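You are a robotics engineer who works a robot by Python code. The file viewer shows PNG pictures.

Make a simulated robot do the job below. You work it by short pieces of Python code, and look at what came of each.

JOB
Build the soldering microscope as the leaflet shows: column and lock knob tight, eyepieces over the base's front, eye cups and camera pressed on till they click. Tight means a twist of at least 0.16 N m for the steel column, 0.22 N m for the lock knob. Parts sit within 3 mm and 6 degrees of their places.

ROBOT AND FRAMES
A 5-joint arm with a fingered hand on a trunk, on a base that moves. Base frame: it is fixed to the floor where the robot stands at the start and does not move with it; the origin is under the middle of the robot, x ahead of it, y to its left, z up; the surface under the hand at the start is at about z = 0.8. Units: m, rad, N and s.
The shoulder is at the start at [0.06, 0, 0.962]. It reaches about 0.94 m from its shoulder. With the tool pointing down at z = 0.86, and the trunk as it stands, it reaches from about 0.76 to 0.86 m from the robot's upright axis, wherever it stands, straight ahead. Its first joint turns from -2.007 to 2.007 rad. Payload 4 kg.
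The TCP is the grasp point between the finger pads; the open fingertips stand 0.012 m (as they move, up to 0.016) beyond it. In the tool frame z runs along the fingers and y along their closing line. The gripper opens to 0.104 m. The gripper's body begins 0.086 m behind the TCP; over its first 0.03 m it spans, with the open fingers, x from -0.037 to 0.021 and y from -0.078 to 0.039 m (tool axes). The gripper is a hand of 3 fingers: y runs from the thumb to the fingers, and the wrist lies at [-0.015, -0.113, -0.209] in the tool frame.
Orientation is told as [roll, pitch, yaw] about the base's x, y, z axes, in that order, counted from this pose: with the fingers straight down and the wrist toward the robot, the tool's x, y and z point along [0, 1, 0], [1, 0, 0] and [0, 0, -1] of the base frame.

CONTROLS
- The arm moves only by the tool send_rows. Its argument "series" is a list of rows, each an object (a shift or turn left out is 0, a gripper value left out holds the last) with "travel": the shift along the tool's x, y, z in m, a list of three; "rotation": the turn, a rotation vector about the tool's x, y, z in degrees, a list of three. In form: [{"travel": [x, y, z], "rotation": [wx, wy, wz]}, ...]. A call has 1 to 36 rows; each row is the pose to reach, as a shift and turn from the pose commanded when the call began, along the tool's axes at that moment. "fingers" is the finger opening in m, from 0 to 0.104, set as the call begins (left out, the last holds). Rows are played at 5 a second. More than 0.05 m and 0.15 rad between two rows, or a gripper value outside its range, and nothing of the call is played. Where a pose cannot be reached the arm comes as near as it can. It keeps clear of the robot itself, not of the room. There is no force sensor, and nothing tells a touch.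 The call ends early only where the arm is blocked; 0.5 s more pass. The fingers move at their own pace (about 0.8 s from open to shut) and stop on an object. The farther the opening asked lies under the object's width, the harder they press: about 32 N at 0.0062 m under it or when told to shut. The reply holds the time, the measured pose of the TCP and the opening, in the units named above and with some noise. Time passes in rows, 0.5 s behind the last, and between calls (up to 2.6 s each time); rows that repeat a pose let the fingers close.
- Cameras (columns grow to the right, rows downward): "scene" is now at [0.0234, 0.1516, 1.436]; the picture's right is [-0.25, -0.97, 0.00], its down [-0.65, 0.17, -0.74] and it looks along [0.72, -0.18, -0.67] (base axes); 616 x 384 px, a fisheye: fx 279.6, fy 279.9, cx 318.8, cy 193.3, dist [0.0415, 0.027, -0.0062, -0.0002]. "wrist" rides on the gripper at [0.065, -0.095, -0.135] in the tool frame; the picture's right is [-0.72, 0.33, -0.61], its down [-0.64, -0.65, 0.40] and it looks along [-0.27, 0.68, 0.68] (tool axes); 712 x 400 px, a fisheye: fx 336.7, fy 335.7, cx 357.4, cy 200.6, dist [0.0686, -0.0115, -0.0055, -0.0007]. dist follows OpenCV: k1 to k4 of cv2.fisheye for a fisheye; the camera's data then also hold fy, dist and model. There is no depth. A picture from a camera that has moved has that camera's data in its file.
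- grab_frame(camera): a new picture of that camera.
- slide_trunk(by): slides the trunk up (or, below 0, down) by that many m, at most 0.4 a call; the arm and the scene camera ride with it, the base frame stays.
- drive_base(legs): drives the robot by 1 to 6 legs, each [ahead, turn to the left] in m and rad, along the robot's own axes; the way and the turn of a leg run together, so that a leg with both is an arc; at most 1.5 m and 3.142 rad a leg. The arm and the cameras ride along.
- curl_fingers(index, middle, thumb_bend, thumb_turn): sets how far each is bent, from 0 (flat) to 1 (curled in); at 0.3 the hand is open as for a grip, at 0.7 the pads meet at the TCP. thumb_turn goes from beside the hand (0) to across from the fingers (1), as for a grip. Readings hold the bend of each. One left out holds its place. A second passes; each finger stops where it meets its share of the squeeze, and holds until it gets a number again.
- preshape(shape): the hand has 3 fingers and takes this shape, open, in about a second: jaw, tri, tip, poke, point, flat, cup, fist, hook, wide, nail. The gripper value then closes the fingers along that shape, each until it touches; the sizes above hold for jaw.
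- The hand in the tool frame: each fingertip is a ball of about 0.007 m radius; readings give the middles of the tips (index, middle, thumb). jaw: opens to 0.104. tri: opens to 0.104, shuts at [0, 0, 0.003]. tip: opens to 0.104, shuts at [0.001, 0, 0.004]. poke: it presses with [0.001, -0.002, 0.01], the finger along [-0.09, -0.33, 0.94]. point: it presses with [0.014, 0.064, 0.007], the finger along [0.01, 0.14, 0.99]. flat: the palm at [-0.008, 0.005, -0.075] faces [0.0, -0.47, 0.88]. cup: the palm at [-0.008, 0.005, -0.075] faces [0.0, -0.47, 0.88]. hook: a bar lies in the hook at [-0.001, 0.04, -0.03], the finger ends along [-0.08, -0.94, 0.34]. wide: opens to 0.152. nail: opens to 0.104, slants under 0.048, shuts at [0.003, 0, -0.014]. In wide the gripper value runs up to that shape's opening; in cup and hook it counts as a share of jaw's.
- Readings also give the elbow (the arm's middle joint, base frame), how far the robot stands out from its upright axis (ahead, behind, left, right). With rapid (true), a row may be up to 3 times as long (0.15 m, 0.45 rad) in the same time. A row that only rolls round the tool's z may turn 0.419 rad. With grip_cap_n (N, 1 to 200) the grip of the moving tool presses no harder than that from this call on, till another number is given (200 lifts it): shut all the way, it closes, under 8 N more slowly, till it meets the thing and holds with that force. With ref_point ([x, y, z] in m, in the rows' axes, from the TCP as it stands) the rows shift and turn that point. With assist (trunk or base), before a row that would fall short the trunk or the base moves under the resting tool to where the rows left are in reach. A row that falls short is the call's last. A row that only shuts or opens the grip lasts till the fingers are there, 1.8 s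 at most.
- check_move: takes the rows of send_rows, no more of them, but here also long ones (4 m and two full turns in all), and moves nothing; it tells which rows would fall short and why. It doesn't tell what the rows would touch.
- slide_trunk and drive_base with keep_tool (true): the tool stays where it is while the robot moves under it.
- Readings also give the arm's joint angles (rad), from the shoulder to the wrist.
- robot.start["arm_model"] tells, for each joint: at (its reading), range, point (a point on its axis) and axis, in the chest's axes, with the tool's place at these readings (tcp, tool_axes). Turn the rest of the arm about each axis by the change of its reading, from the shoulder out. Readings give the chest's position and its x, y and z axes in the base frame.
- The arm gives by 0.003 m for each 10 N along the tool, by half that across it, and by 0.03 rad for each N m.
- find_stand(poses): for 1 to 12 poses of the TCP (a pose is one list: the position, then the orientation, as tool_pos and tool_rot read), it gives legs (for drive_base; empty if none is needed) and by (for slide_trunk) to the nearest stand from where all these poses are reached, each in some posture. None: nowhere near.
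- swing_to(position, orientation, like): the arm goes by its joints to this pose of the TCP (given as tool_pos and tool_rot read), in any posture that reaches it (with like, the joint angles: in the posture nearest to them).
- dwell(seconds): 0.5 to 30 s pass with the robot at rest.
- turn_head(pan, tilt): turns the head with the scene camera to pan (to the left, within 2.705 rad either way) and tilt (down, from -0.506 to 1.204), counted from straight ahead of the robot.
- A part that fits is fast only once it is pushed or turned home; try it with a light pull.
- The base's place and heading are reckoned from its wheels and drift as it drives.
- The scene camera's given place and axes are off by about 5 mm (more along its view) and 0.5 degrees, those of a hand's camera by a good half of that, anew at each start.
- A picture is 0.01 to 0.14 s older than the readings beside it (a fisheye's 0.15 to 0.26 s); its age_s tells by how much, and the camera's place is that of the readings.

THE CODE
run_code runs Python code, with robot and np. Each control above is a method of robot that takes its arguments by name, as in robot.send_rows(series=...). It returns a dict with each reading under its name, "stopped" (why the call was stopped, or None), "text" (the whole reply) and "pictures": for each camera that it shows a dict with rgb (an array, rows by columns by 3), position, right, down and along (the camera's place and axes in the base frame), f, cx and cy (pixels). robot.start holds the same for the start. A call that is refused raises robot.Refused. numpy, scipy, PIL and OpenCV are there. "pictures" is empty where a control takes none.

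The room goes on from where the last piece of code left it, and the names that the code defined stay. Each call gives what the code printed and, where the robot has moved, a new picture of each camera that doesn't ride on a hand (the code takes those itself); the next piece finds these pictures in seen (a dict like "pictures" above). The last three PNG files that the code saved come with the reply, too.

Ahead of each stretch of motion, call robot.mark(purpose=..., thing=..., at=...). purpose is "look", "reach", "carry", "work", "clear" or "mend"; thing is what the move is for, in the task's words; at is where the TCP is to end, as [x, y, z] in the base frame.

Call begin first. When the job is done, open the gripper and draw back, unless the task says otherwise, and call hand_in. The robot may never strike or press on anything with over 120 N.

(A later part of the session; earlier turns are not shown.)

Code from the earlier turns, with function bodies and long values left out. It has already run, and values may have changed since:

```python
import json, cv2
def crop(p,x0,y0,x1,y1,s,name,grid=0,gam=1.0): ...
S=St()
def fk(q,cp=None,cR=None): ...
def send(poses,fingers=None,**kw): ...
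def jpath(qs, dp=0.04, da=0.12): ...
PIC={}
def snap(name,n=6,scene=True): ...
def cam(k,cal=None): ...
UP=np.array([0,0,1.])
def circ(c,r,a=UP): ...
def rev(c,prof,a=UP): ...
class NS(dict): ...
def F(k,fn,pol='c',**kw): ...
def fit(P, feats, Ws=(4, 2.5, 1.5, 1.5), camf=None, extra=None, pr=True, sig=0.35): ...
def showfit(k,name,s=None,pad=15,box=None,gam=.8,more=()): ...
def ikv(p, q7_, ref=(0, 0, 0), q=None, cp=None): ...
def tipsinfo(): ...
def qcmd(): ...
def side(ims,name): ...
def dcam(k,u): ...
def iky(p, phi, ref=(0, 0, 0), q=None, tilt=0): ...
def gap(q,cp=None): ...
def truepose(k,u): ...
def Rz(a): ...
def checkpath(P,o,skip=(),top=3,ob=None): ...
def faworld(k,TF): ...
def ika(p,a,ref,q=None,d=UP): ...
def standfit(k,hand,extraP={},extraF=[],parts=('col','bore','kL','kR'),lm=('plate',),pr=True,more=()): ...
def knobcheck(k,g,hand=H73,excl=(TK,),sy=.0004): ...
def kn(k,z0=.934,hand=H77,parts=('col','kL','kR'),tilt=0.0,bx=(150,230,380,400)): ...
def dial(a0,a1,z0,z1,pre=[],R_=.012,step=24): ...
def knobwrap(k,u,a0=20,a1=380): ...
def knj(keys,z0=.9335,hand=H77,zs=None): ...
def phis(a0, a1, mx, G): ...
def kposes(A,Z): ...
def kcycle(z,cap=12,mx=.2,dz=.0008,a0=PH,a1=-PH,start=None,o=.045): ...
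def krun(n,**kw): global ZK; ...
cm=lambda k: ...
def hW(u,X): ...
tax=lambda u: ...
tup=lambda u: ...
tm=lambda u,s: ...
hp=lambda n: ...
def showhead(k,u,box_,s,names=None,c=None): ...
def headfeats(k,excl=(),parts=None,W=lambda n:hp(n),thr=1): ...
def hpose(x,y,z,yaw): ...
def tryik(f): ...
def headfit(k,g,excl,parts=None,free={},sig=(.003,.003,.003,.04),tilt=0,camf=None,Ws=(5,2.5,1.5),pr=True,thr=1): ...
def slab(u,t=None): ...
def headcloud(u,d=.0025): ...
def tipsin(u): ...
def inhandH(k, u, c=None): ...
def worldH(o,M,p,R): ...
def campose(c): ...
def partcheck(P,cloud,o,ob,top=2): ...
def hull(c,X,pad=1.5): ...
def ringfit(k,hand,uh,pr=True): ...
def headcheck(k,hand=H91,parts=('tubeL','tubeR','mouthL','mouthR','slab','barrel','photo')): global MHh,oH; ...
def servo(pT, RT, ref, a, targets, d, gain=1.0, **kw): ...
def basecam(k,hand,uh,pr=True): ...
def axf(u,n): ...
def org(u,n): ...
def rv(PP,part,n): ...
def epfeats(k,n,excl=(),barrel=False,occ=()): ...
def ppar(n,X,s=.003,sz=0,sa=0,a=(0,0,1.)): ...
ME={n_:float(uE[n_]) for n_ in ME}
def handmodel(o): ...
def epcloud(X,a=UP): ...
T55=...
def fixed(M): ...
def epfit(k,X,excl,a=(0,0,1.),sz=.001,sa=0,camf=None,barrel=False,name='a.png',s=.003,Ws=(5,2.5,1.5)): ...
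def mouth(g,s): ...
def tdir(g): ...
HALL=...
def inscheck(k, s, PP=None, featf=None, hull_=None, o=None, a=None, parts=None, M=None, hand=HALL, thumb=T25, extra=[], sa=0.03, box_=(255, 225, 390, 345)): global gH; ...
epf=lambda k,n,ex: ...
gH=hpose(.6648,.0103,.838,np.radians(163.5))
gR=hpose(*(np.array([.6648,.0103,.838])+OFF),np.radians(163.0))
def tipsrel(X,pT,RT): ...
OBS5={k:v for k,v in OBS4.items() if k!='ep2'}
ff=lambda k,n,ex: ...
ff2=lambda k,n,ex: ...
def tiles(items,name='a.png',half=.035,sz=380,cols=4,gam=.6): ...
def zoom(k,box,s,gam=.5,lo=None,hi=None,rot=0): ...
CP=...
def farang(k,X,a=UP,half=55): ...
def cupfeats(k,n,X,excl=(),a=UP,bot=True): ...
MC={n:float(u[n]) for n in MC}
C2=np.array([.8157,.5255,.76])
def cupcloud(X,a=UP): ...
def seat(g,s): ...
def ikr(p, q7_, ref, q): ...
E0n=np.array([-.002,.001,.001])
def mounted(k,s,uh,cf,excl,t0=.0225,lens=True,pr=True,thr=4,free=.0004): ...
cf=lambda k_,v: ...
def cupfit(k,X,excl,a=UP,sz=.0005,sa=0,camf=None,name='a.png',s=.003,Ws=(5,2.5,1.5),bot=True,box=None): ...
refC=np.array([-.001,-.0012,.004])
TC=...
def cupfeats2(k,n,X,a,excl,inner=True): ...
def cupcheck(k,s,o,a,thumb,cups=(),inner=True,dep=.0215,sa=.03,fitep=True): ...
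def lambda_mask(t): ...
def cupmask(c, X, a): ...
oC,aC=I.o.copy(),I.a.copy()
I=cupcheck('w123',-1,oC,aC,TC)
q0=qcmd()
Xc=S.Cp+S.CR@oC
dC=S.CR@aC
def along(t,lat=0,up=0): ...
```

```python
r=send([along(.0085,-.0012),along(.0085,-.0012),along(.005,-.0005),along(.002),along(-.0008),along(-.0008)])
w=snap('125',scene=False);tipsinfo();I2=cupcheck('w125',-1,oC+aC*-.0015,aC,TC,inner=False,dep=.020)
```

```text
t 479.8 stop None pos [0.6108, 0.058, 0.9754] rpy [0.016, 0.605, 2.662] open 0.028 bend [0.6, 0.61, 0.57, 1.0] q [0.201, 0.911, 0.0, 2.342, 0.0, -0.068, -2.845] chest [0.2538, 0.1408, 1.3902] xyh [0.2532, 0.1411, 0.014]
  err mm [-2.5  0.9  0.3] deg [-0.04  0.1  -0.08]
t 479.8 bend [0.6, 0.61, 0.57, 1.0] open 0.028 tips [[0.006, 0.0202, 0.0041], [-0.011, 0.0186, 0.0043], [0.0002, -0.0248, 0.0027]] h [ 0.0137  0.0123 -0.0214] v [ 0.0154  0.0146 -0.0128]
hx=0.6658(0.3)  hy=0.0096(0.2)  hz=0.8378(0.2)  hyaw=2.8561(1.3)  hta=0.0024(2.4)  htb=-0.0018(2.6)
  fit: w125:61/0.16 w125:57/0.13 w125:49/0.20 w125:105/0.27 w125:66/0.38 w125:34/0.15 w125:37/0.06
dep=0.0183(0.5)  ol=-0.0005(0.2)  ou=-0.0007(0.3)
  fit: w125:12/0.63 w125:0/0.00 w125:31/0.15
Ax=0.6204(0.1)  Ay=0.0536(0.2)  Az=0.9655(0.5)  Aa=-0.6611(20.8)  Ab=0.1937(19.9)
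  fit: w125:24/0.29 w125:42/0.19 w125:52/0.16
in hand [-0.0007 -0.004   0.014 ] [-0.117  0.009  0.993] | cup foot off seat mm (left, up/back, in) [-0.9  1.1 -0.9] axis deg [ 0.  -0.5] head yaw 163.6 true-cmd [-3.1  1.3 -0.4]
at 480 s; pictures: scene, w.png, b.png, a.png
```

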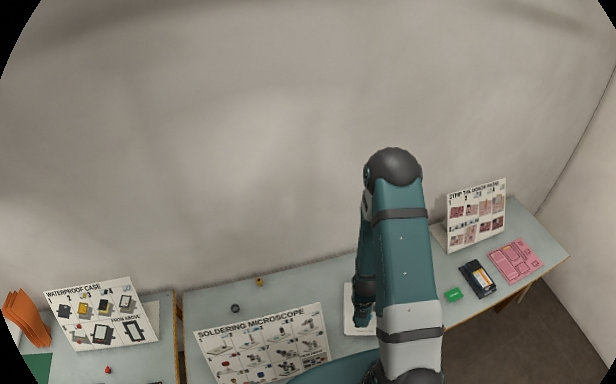

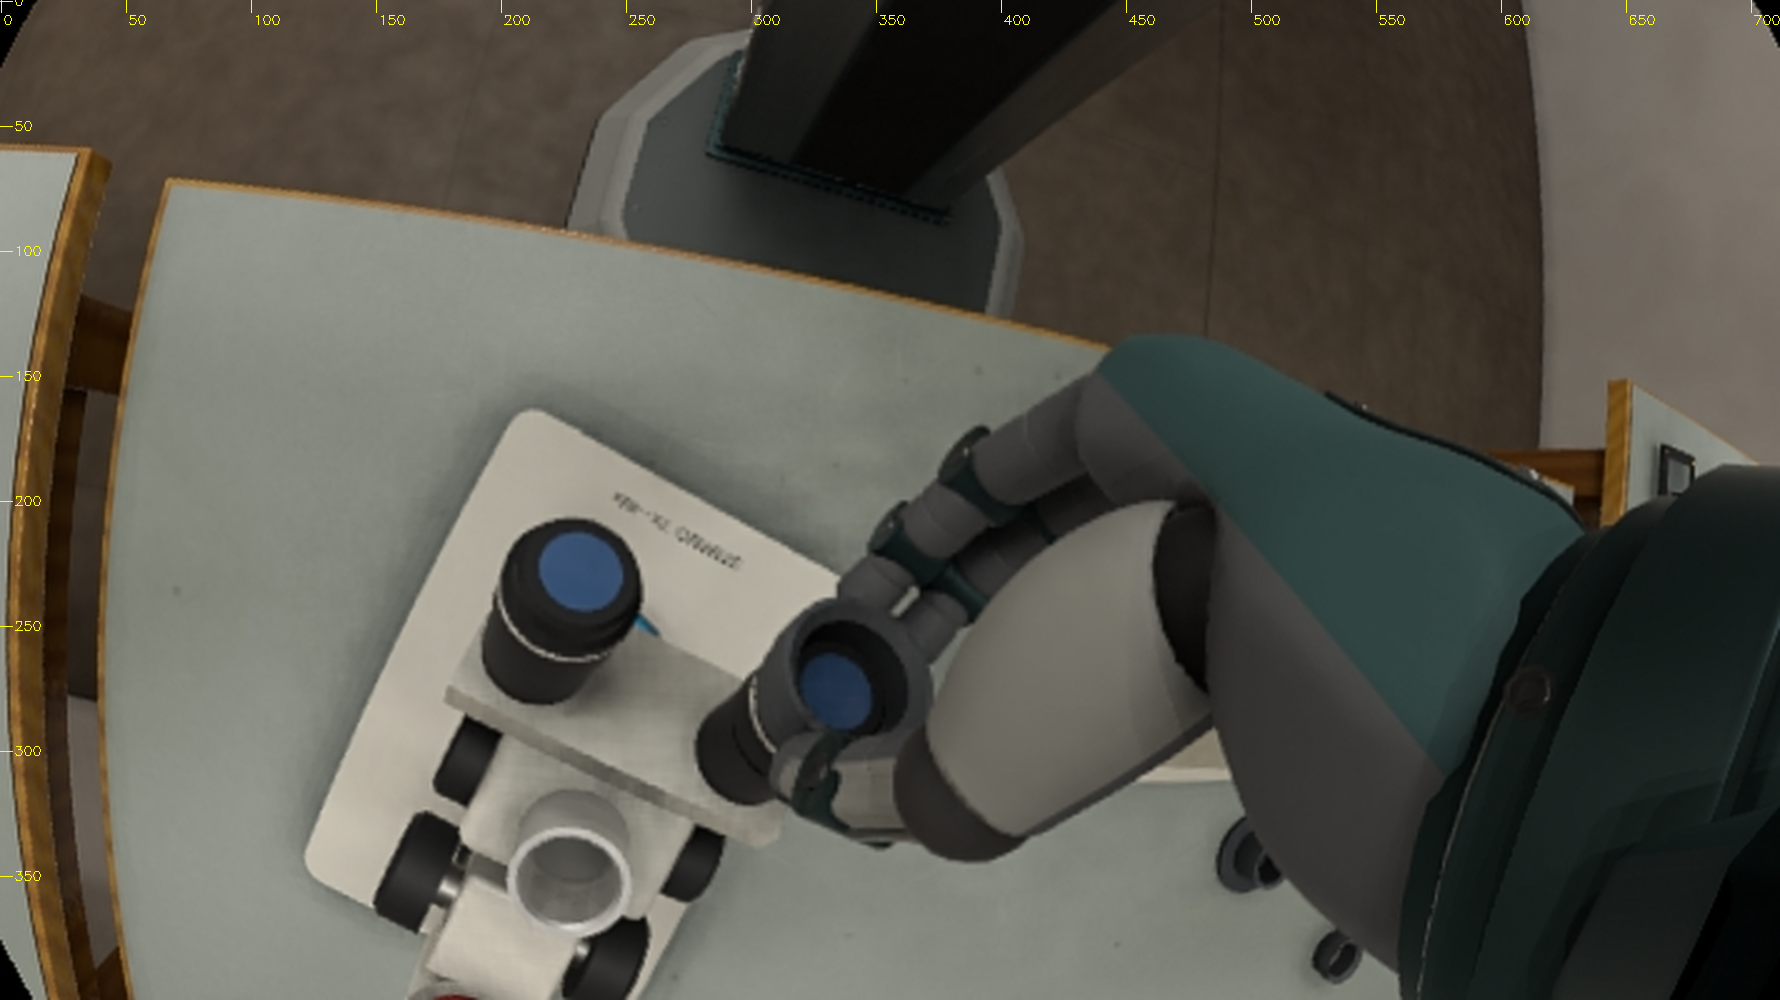

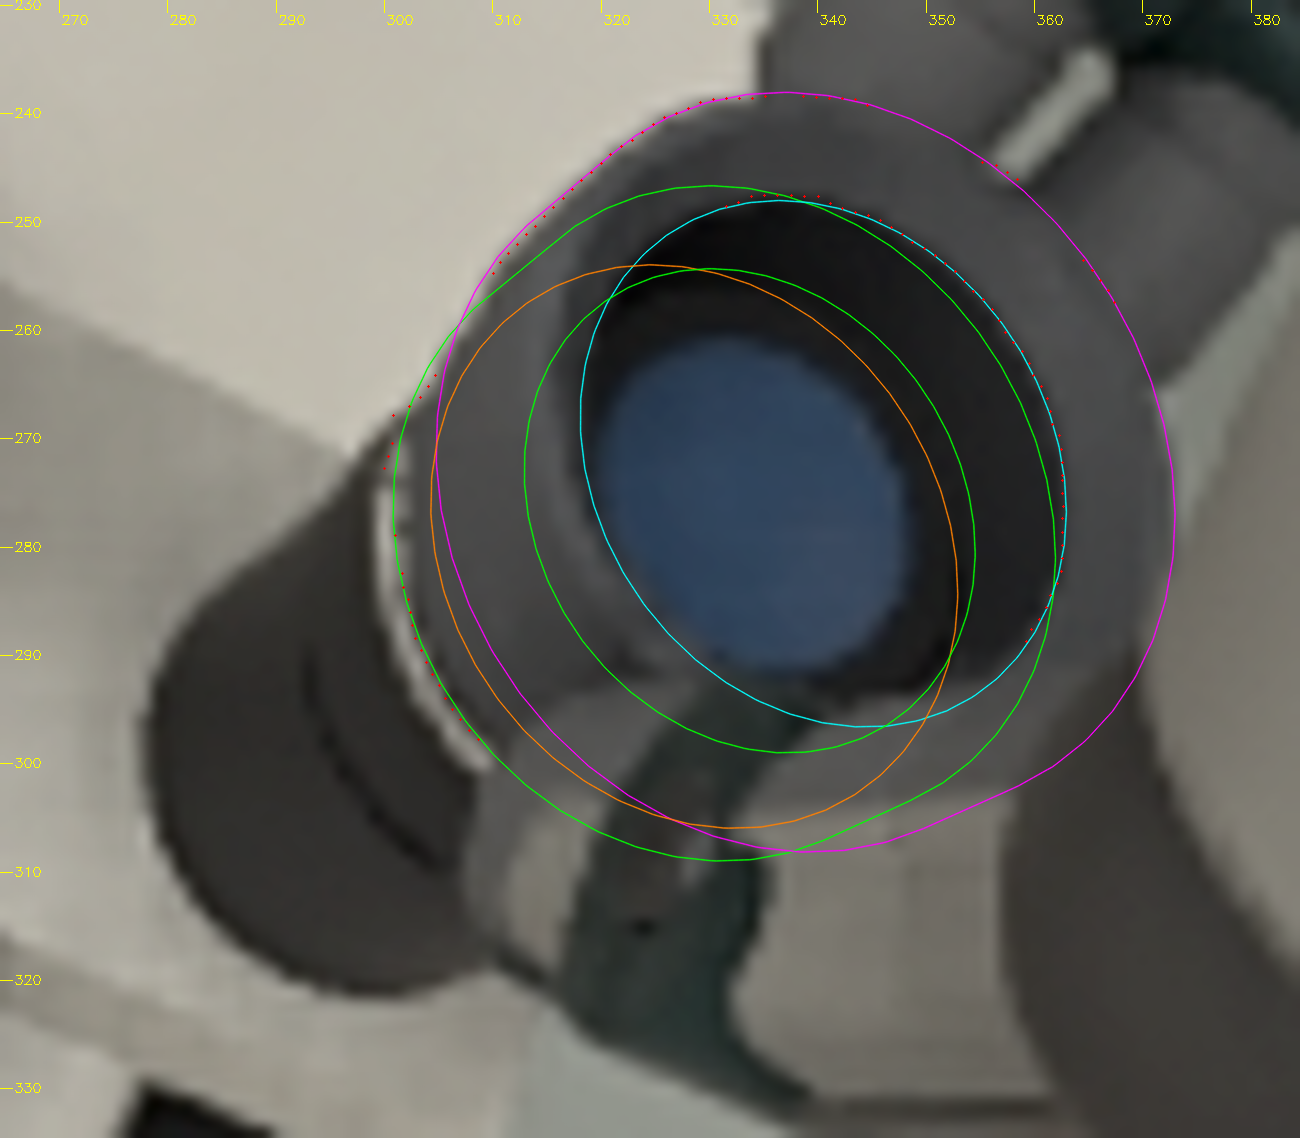

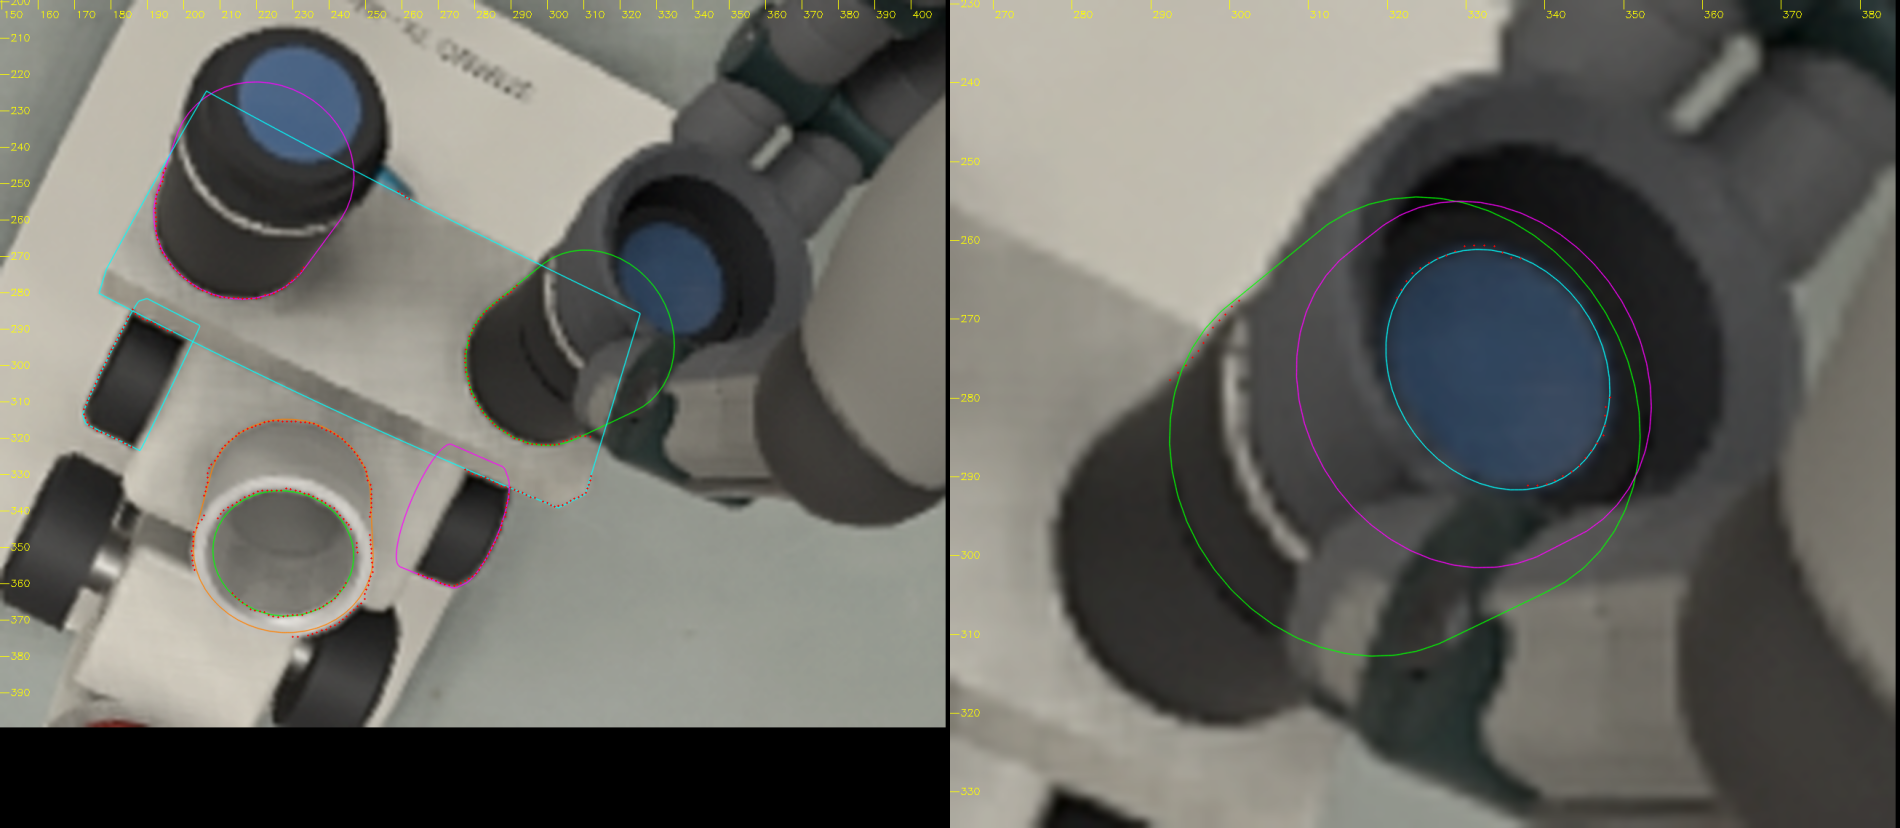

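```python
r=send([along(.002),along(.0042,-.0003)]);w=snap('126',scene=False)
u=mounted('w126',-1,I2.uh,None,[TC],t0=.021,pr=False) if False else None
robot.mark(purpose='clear',thing='eye cup 1',at=[float(x) for x in along(-.032)[0]])
r=send([along(.003),along(.003),along(-.004),along(-.018),along(-.032)],fingers=.055)
w=snap('127',scene=False);crop(w,170,190,430,400,5,'a.png',10)
OBS5['cupL']=cupcloud(mouth(gH,-1)-tdir(gH)*.0188,-tdir(gH))
PH2=np.radians(3);q0=qcmd()
qh=iky(C2+[0,0,.0135+.034]-E0n,PH2,refC,np.array([-.6,1.5,0,1,0,.3,0]))
qa=ikv([.65,.095,1.06],-2.0,q=q0)
qb=ikv([.765,.235,1.04],-.8,q=qa)
qc=iky([.825,.44,.93],np.radians(6),refC,qh,tilt=np.radians(18))
for q in (qa,qb,qc,qh): print(q.round(3),fk(q)[0].round(3),gap(q))
P1=jpath([q0,qa,qb,qc,qh],dp=.042,da=.25);print(len(P1));checkpath(P1,.055,ob=OBS5,top=3)
```

```text
t 480.7 stop None pos [0.6127, 0.0575, 0.9728] rpy [0.016, 0.605, 2.664] open 0.0278 bend [0.6, 0.61, 0.57, 1.0] q [0.204, 0.918, 0.0, 2.332, 0.0, -0.063, -2.848] chest [0.2533, 0.1411, 1.3902] xyh [0.2531, 0.1411, 0.014]
  err mm [-3.2  1.4  1.8] deg [-0.04  0.1   0.04]
t 482.2 stop None pos [0.5943, 0.0639, 1.0009] rpy [0.016, 0.605, 2.664] open 0.0548 bend [0.49, 0.49, 0.49, 1.0] q [0.194, 0.815, 0.0, 2.436, 0.0, -0.066, -2.838] chest [0.2536, 0.1409, 1.3902] xyh [0.2531, 0.1411, 0.014]
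  err mm [-1.8  1.8  0.2] deg [-0.03  0.1   0.02]
[ 0.039  0.652  0.     2.308  0.     0.182 -2.   ] [0.65  0.095 1.06 ] joint [0.65   0.1333 1.2953] fore 0.2779 neck 0.2103
[-0.222  0.915  0.     1.721  0.     0.505 -0.8  ] [0.765 0.235 1.04 ] joint [0.7959 0.2577 1.2753] fore 0.2879 neck 0.2295
[-0.5    1.281  0.     1.315  0.     0.211 -0.142] [0.826 0.442 0.933] joint [0.7943 0.413  1.1678] fore 0.2074 neck 0.1873
[-0.619  1.656  0.     1.042  0.    -0.204 -0.087] [0.818 0.526 0.81 ] joint [0.7338 0.4498 1.0201] fore 0.0798 neck 0.0922
18
[0.606 0.065 1.015] cupL-middle 22.4 | epL-middle 36.1 | tubes-middle 58.9
[0.629 0.074 1.04 ] cupL-index 34.4 | epL-index 48.2 | tubes-middle 70.8
[0.647 0.09  1.058] leaflet-middle 54.2 | cupL-index 57.1 | epL-index 70.1
[0.662 0.112 1.063] leaflet-middle 35.8 | cupL-index 81.9 | epL-index 93.2
[0.689 0.139 1.062] leaflet-index 30.5 | cupL-thumb 113.7 | epL-thumb 124.4
[0.718 0.169 1.057] leaflet-index 51.4 | cupL-thumb 136.8 | epL-thumb 146.0
[0.744 0.201 1.05 ] leaflet-thumb 81.0 | wall-fore 153.4 | cupL-thumb 164.2
[0.765 0.235 1.04 ] leaflet-thumb 90.2 | wall-fore 131.7 | cupL-thumb 193.7
[0.781 0.271 1.027] leaflet-thumb 100.8 | wall-palm 110.5 | cupL-thumb 224.1
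[0.795 0.307 1.012] wall-palm 94.0 | leaflet-thumb 111.1 | adapter-middle 212.3
[0.806 0.343 0.995] wall-palm 81.5 | leaflet-thumb 120.8 | adapter-middle 184.3
[0.815 0.379 0.976] wall-palm 72.5 | leaflet-thumb 127.9 | adapter-middle 159.7
[0.822 0.414 0.955] wall-palm 66.9 | leaflet-cam 120.5 | adapter-middle 138.9
[0.827 0.447 0.93 ] wall-middle 63.9 | leaflet-cam 102.8 | adapter-middle 122.3
[0.829 0.475 0.899] wall-middle 61.8 | leaflet-cam 83.1 | cup2-index 105.2
[0.828 0.499 0.865] wall-middle 64.1 | leaflet-cam 69.0 | cup2-index 72.8
[0.823 0.518 0.829] cup2-index 41.0 | bench-index 55.9 | leaflet-fore 58.6
[0.818 0.526 0.81 ] cup2-thumb 24.6 | leaflet-fore 36.5 | bench-index 38.9
at 482 s; pictures: scene, w.png, a.png
```

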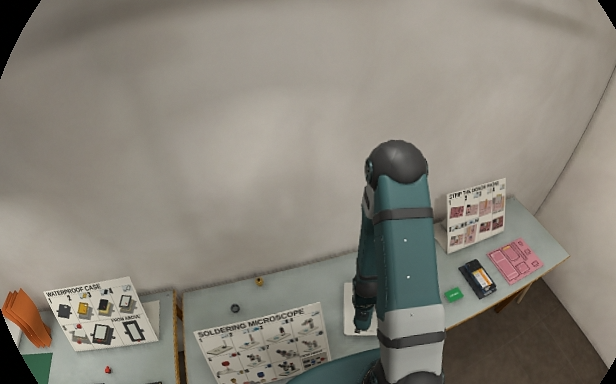

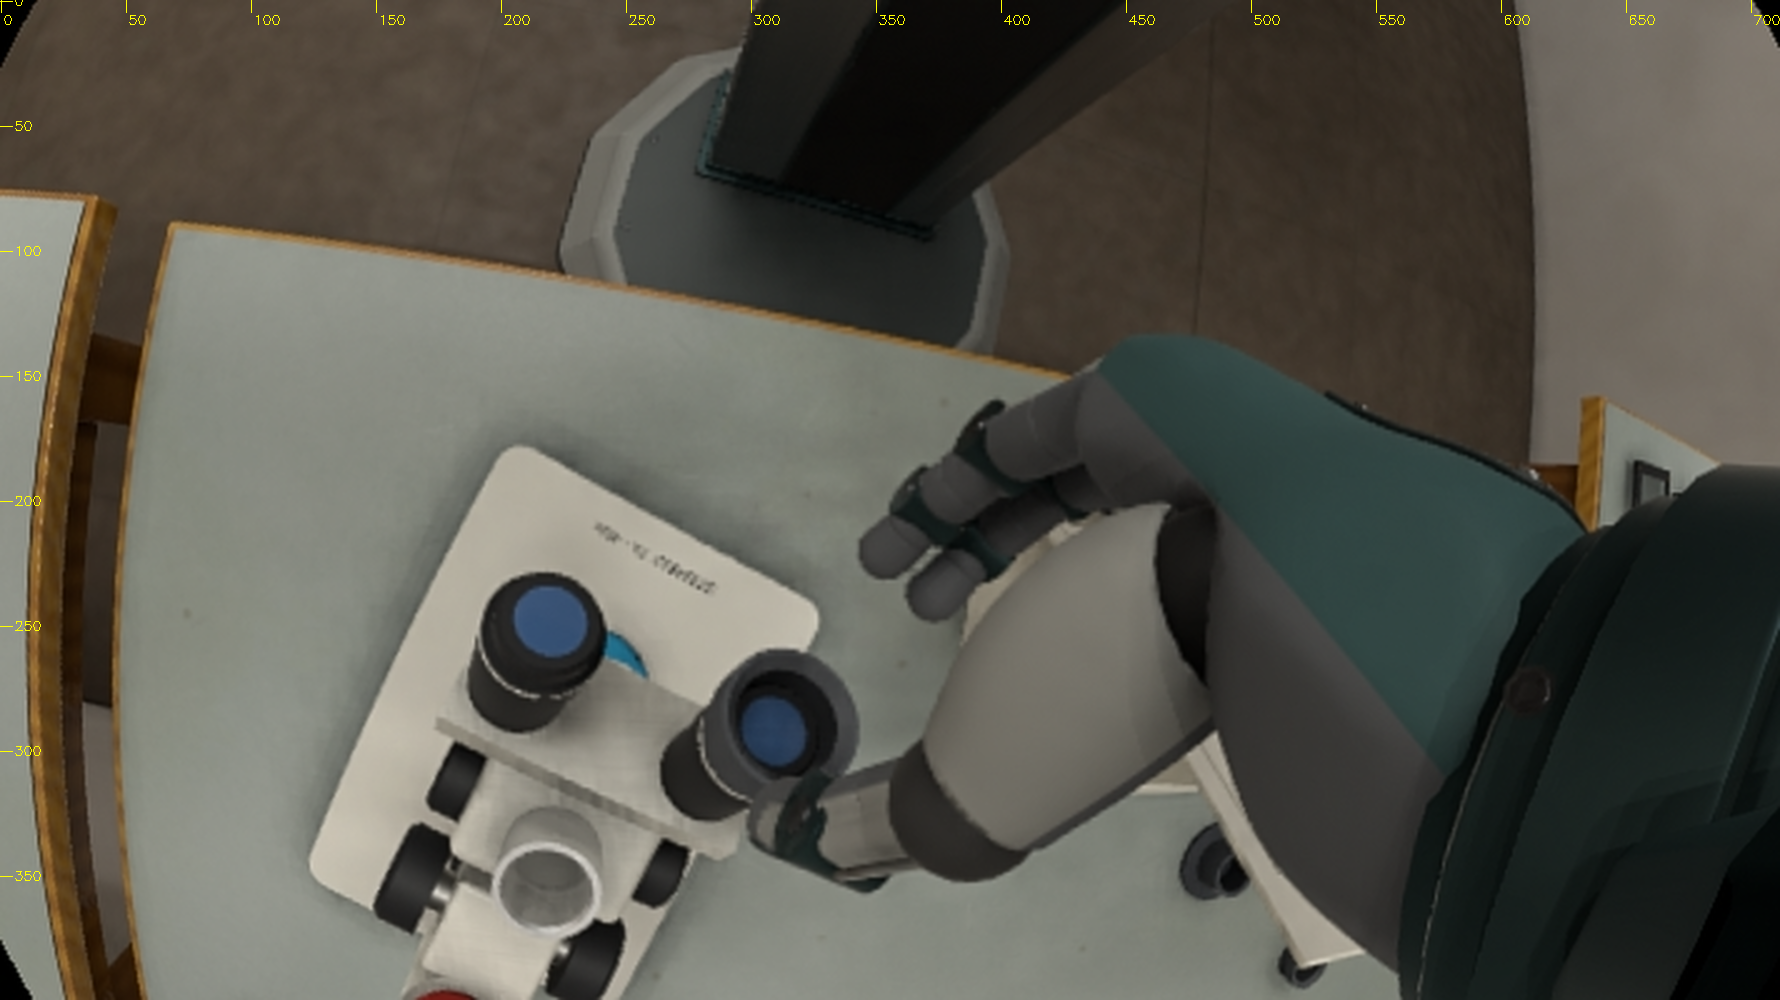

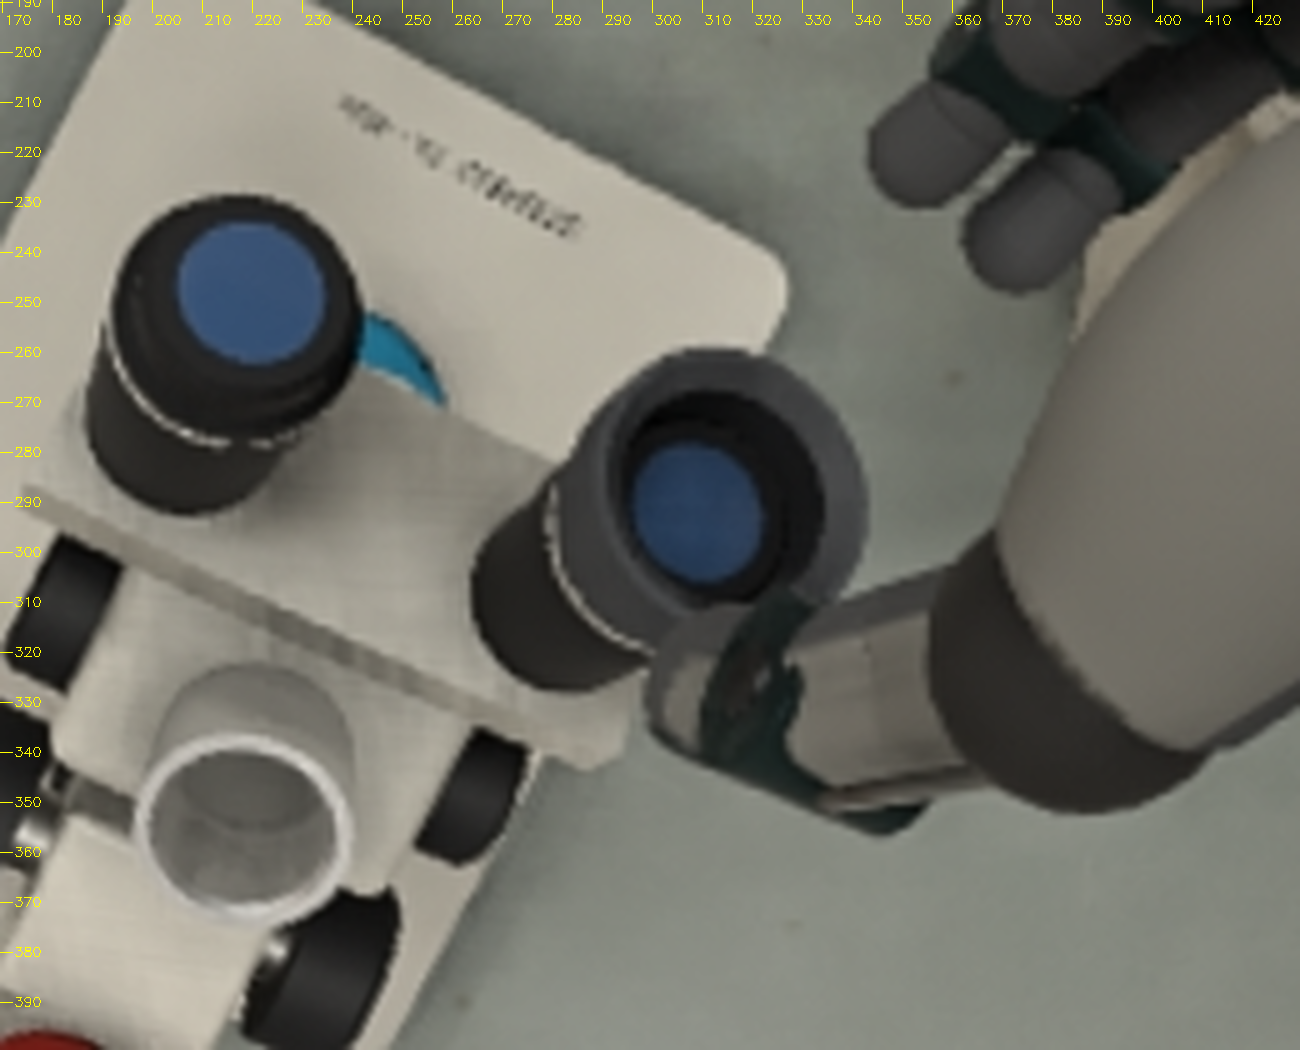

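```python
qa=ikv([.655,.075,1.068],-2.05,q=q0)
qb=ikv([.775,.22,1.045],-.8,q=qa)
P1=jpath([q0,qa,qb,qc,qh],dp=.042,da=.25);print(len(P1));checkpath(P1[:8],.055,ob=OBS5,top=2)
robot.mark(purpose='reach',thing='eye cup 2',at=[float(x) for x in C2+[0,0,.0175]])
r=send(P1+[P1[-1]],rapid=True);w=snap('128',scene=False);tipsinfo()
X,A_=cupfit('w128',C2,[T55],sz=.002);c=cam('w128');pc,Rc=campose(c);print(X.round(4),((X-pc)@Rc).round(4),(pc-S.Cp).round(4),gap(S.q))
```

```text
19
[0.607 0.061 1.016] cupL-middle 21.2 | epL-middle 34.7
[0.63  0.062 1.043] cupL-index 33.3 | epL-index 46.7
[0.65  0.07  1.064] cupL-index 53.0 | epL-index 66.3
[0.666 0.086 1.071] leaflet-middle 56.8 | cupL-index 73.2
[0.693 0.11  1.071] leaflet-index 51.5 | cupL-index 102.8
[0.721 0.139 1.067] leaflet-index 63.7 | cupL-thumb 132.9
[0.746 0.17  1.06 ] leaflet-index 83.5 | wall-fore 153.6
[0.767 0.203 1.051] leaflet-thumb 97.6 | wall-fore 129.8
t 486.4 stop None pos [0.8167, 0.528, 0.8122] rpy [-0.05, -0.001, 0.7] open 0.0548 bend [0.49, 0.49, 0.49, 1.0] q [-0.625, 1.648, 0.0, 1.052, 0.0, -0.206, -0.082] chest [0.2536, 0.141, 1.3902] xyh [0.2531, 0.1411, 0.014]
  err mm [-1.1  1.8  1.8] deg [ 0.13  0.04 -0.1 ]
t 486.4 bend [0.49, 0.49, 0.49, 1.0] open 0.0548 tips [[0.0063, 0.0356, 0.0034], [-0.011, 0.0343, 0.0034], [0.0004, -0.0361, 0.0033]] h [ 0.0264  0.0253 -0.0308] v [ 0.0241  0.0234 -0.0191]
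Ax=0.8169(0.2)  Ay=0.5265(0.1)  Az=0.7609(0.3)
  fit: w128:45/0.11 w128:76/0.13 w128:44/0.09 w128:27/0.17
[0.8169 0.5265 0.7609] [ 0.0014 -0.0002  0.0511] [-0.0015  0.0014  0.0016] joint [0.7316 0.4524 1.0222] fore 0.0792 neck 0.0901
at 486 s; pictures: scene, w.png, a.png
```

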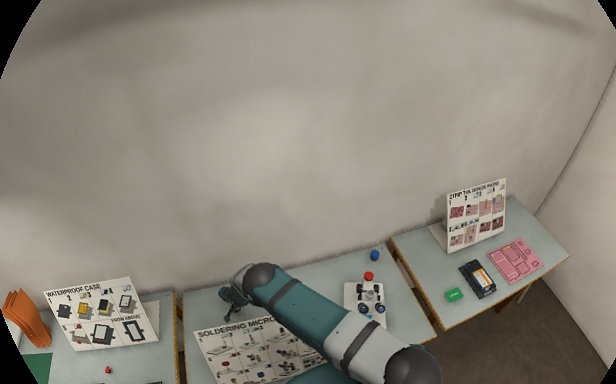

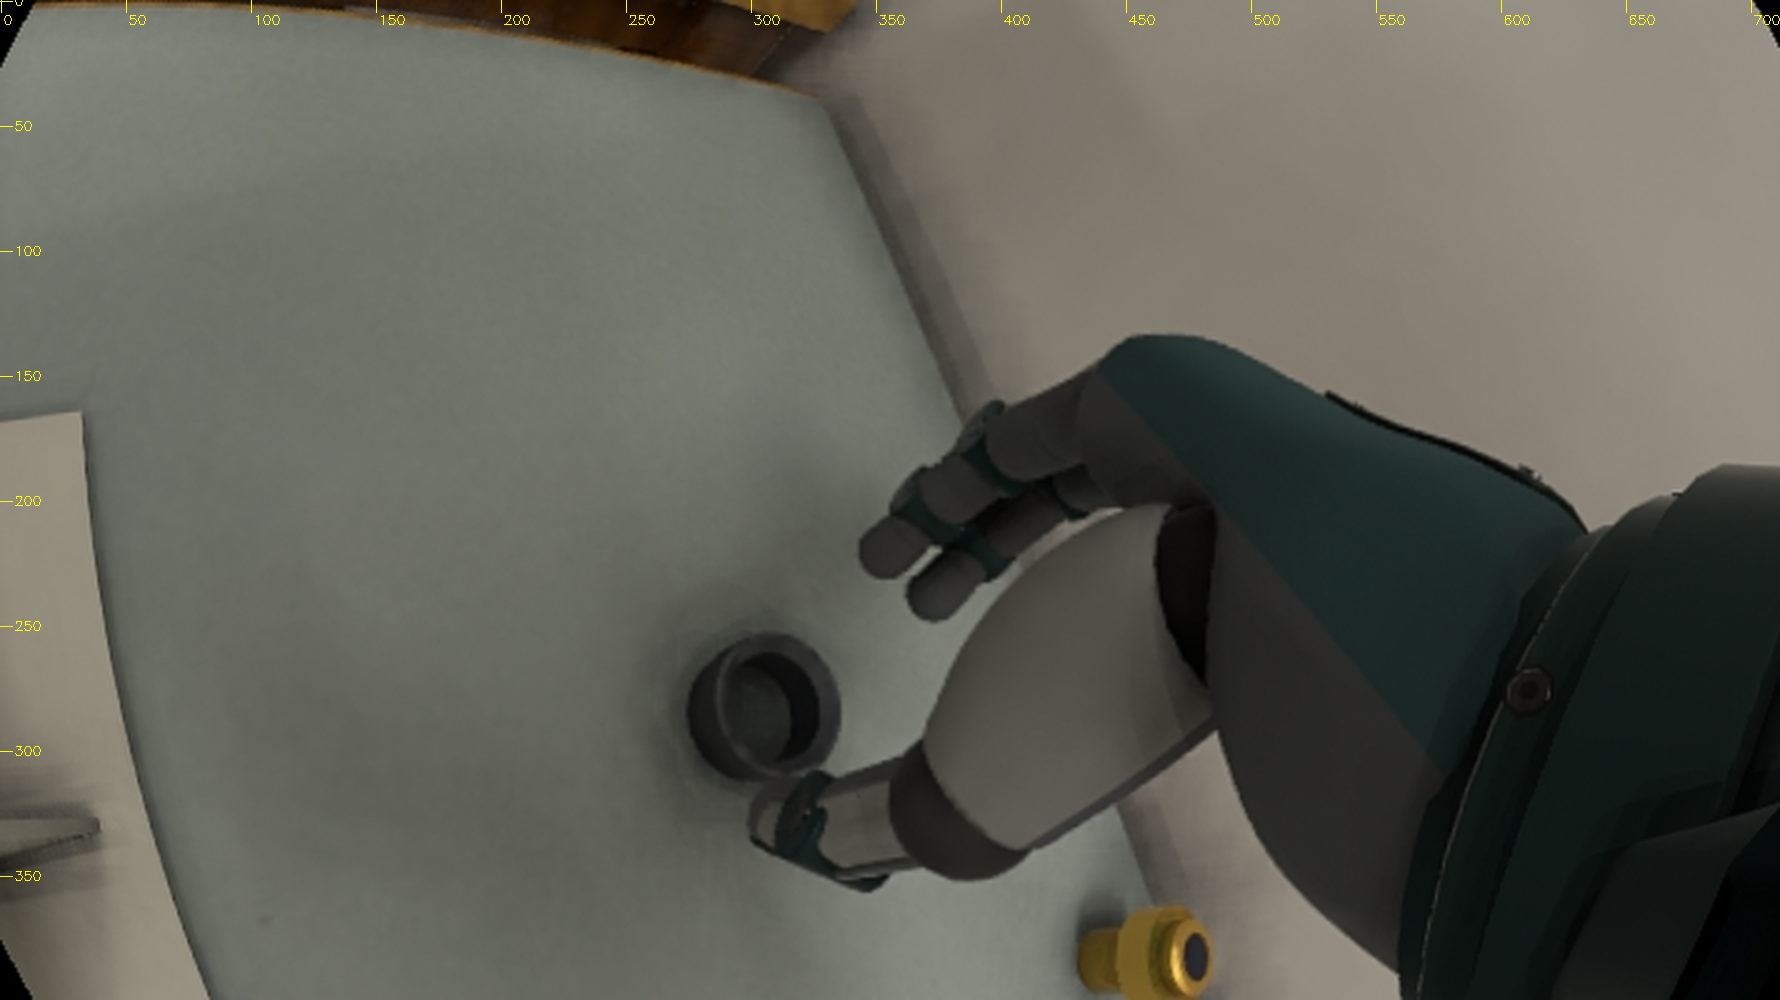

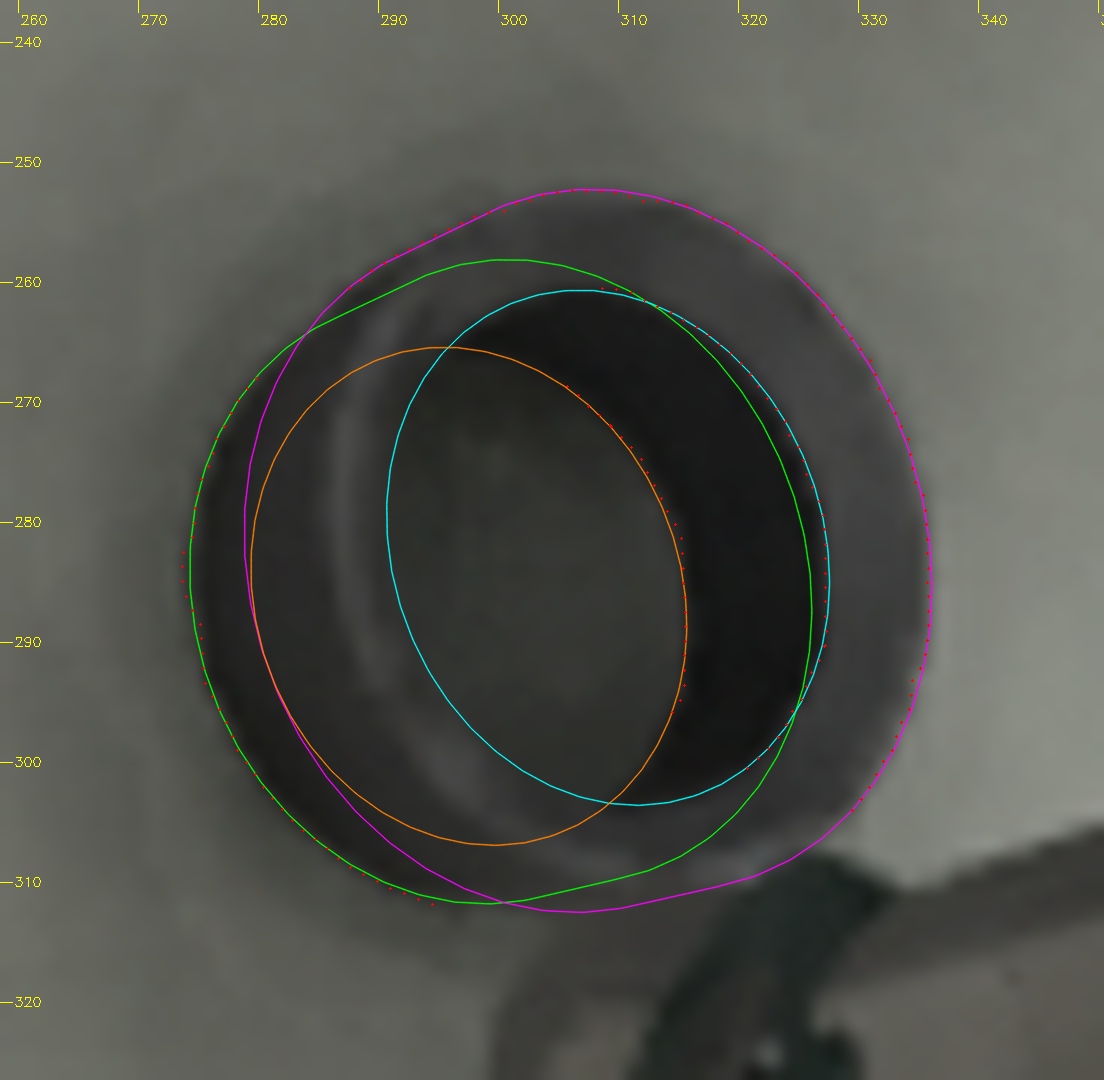

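```python
C2=np.array([.8169,.5265,.7605])
e=pc+Rc@refC-(S.Cp+S.CR@refC);print(e)
q=qcmd();P1=[]
for h in (.036,.024,.016,.0135):
    q=iky(C2+[0,0,h]-e+[0,0,.0005],PH2,refC,q);P1.append(fk(q))
print(gap(q));checkpath(P1[-1:],.055,ob=OBS5,top=4)
r=send(P1);w=snap('129',scene=False)
X,A_=cupfit('w129',C2,[T55],sz=.002);pc,Rc=campose(cam('w129'));print(X.round(4),'band centre in hand',((X+[0,0,.0135]-pc)@Rc).round(4),(pc-S.Cp).round(4))
```

```text
[-0.0015  0.0014  0.0016]
joint [0.7345 0.4505 0.9865] fore 0.0624 neck 0.1003
[0.819 0.527 0.777] cup2-thumb 5.1 | bench-index 5.4 | leaflet-fore 17.4 | holder-thumb 63.4
t 487.6 stop None pos [0.8171, 0.5287, 0.778] rpy [-0.05, 0.001, 0.702] open 0.0548 bend [0.49, 0.49, 0.49, 1.0] q [-0.625, 1.773, 0.0, 0.885, 0.0, -0.162, -0.084] chest [0.2536, 0.1411, 1.3902] xyh [0.2531, 0.1411, 0.014]
  err mm [-1.5  1.9  1.1] deg [0.06 0.13 0.01]
Ax=0.8146(0.2)  Ay=0.5257(0.1)  Az=0.7603(0.3)
  fit: w129:46/0.09 w129:51/0.14 w129:49/0.10 w129:28/0.15
[0.8146 0.5257 0.7603] band centre in hand [-0.002  -0.0042  0.0041] [-0.0021  0.0033  0.001 ]
at 488 s; pictures: scene, w.png, a.png
```

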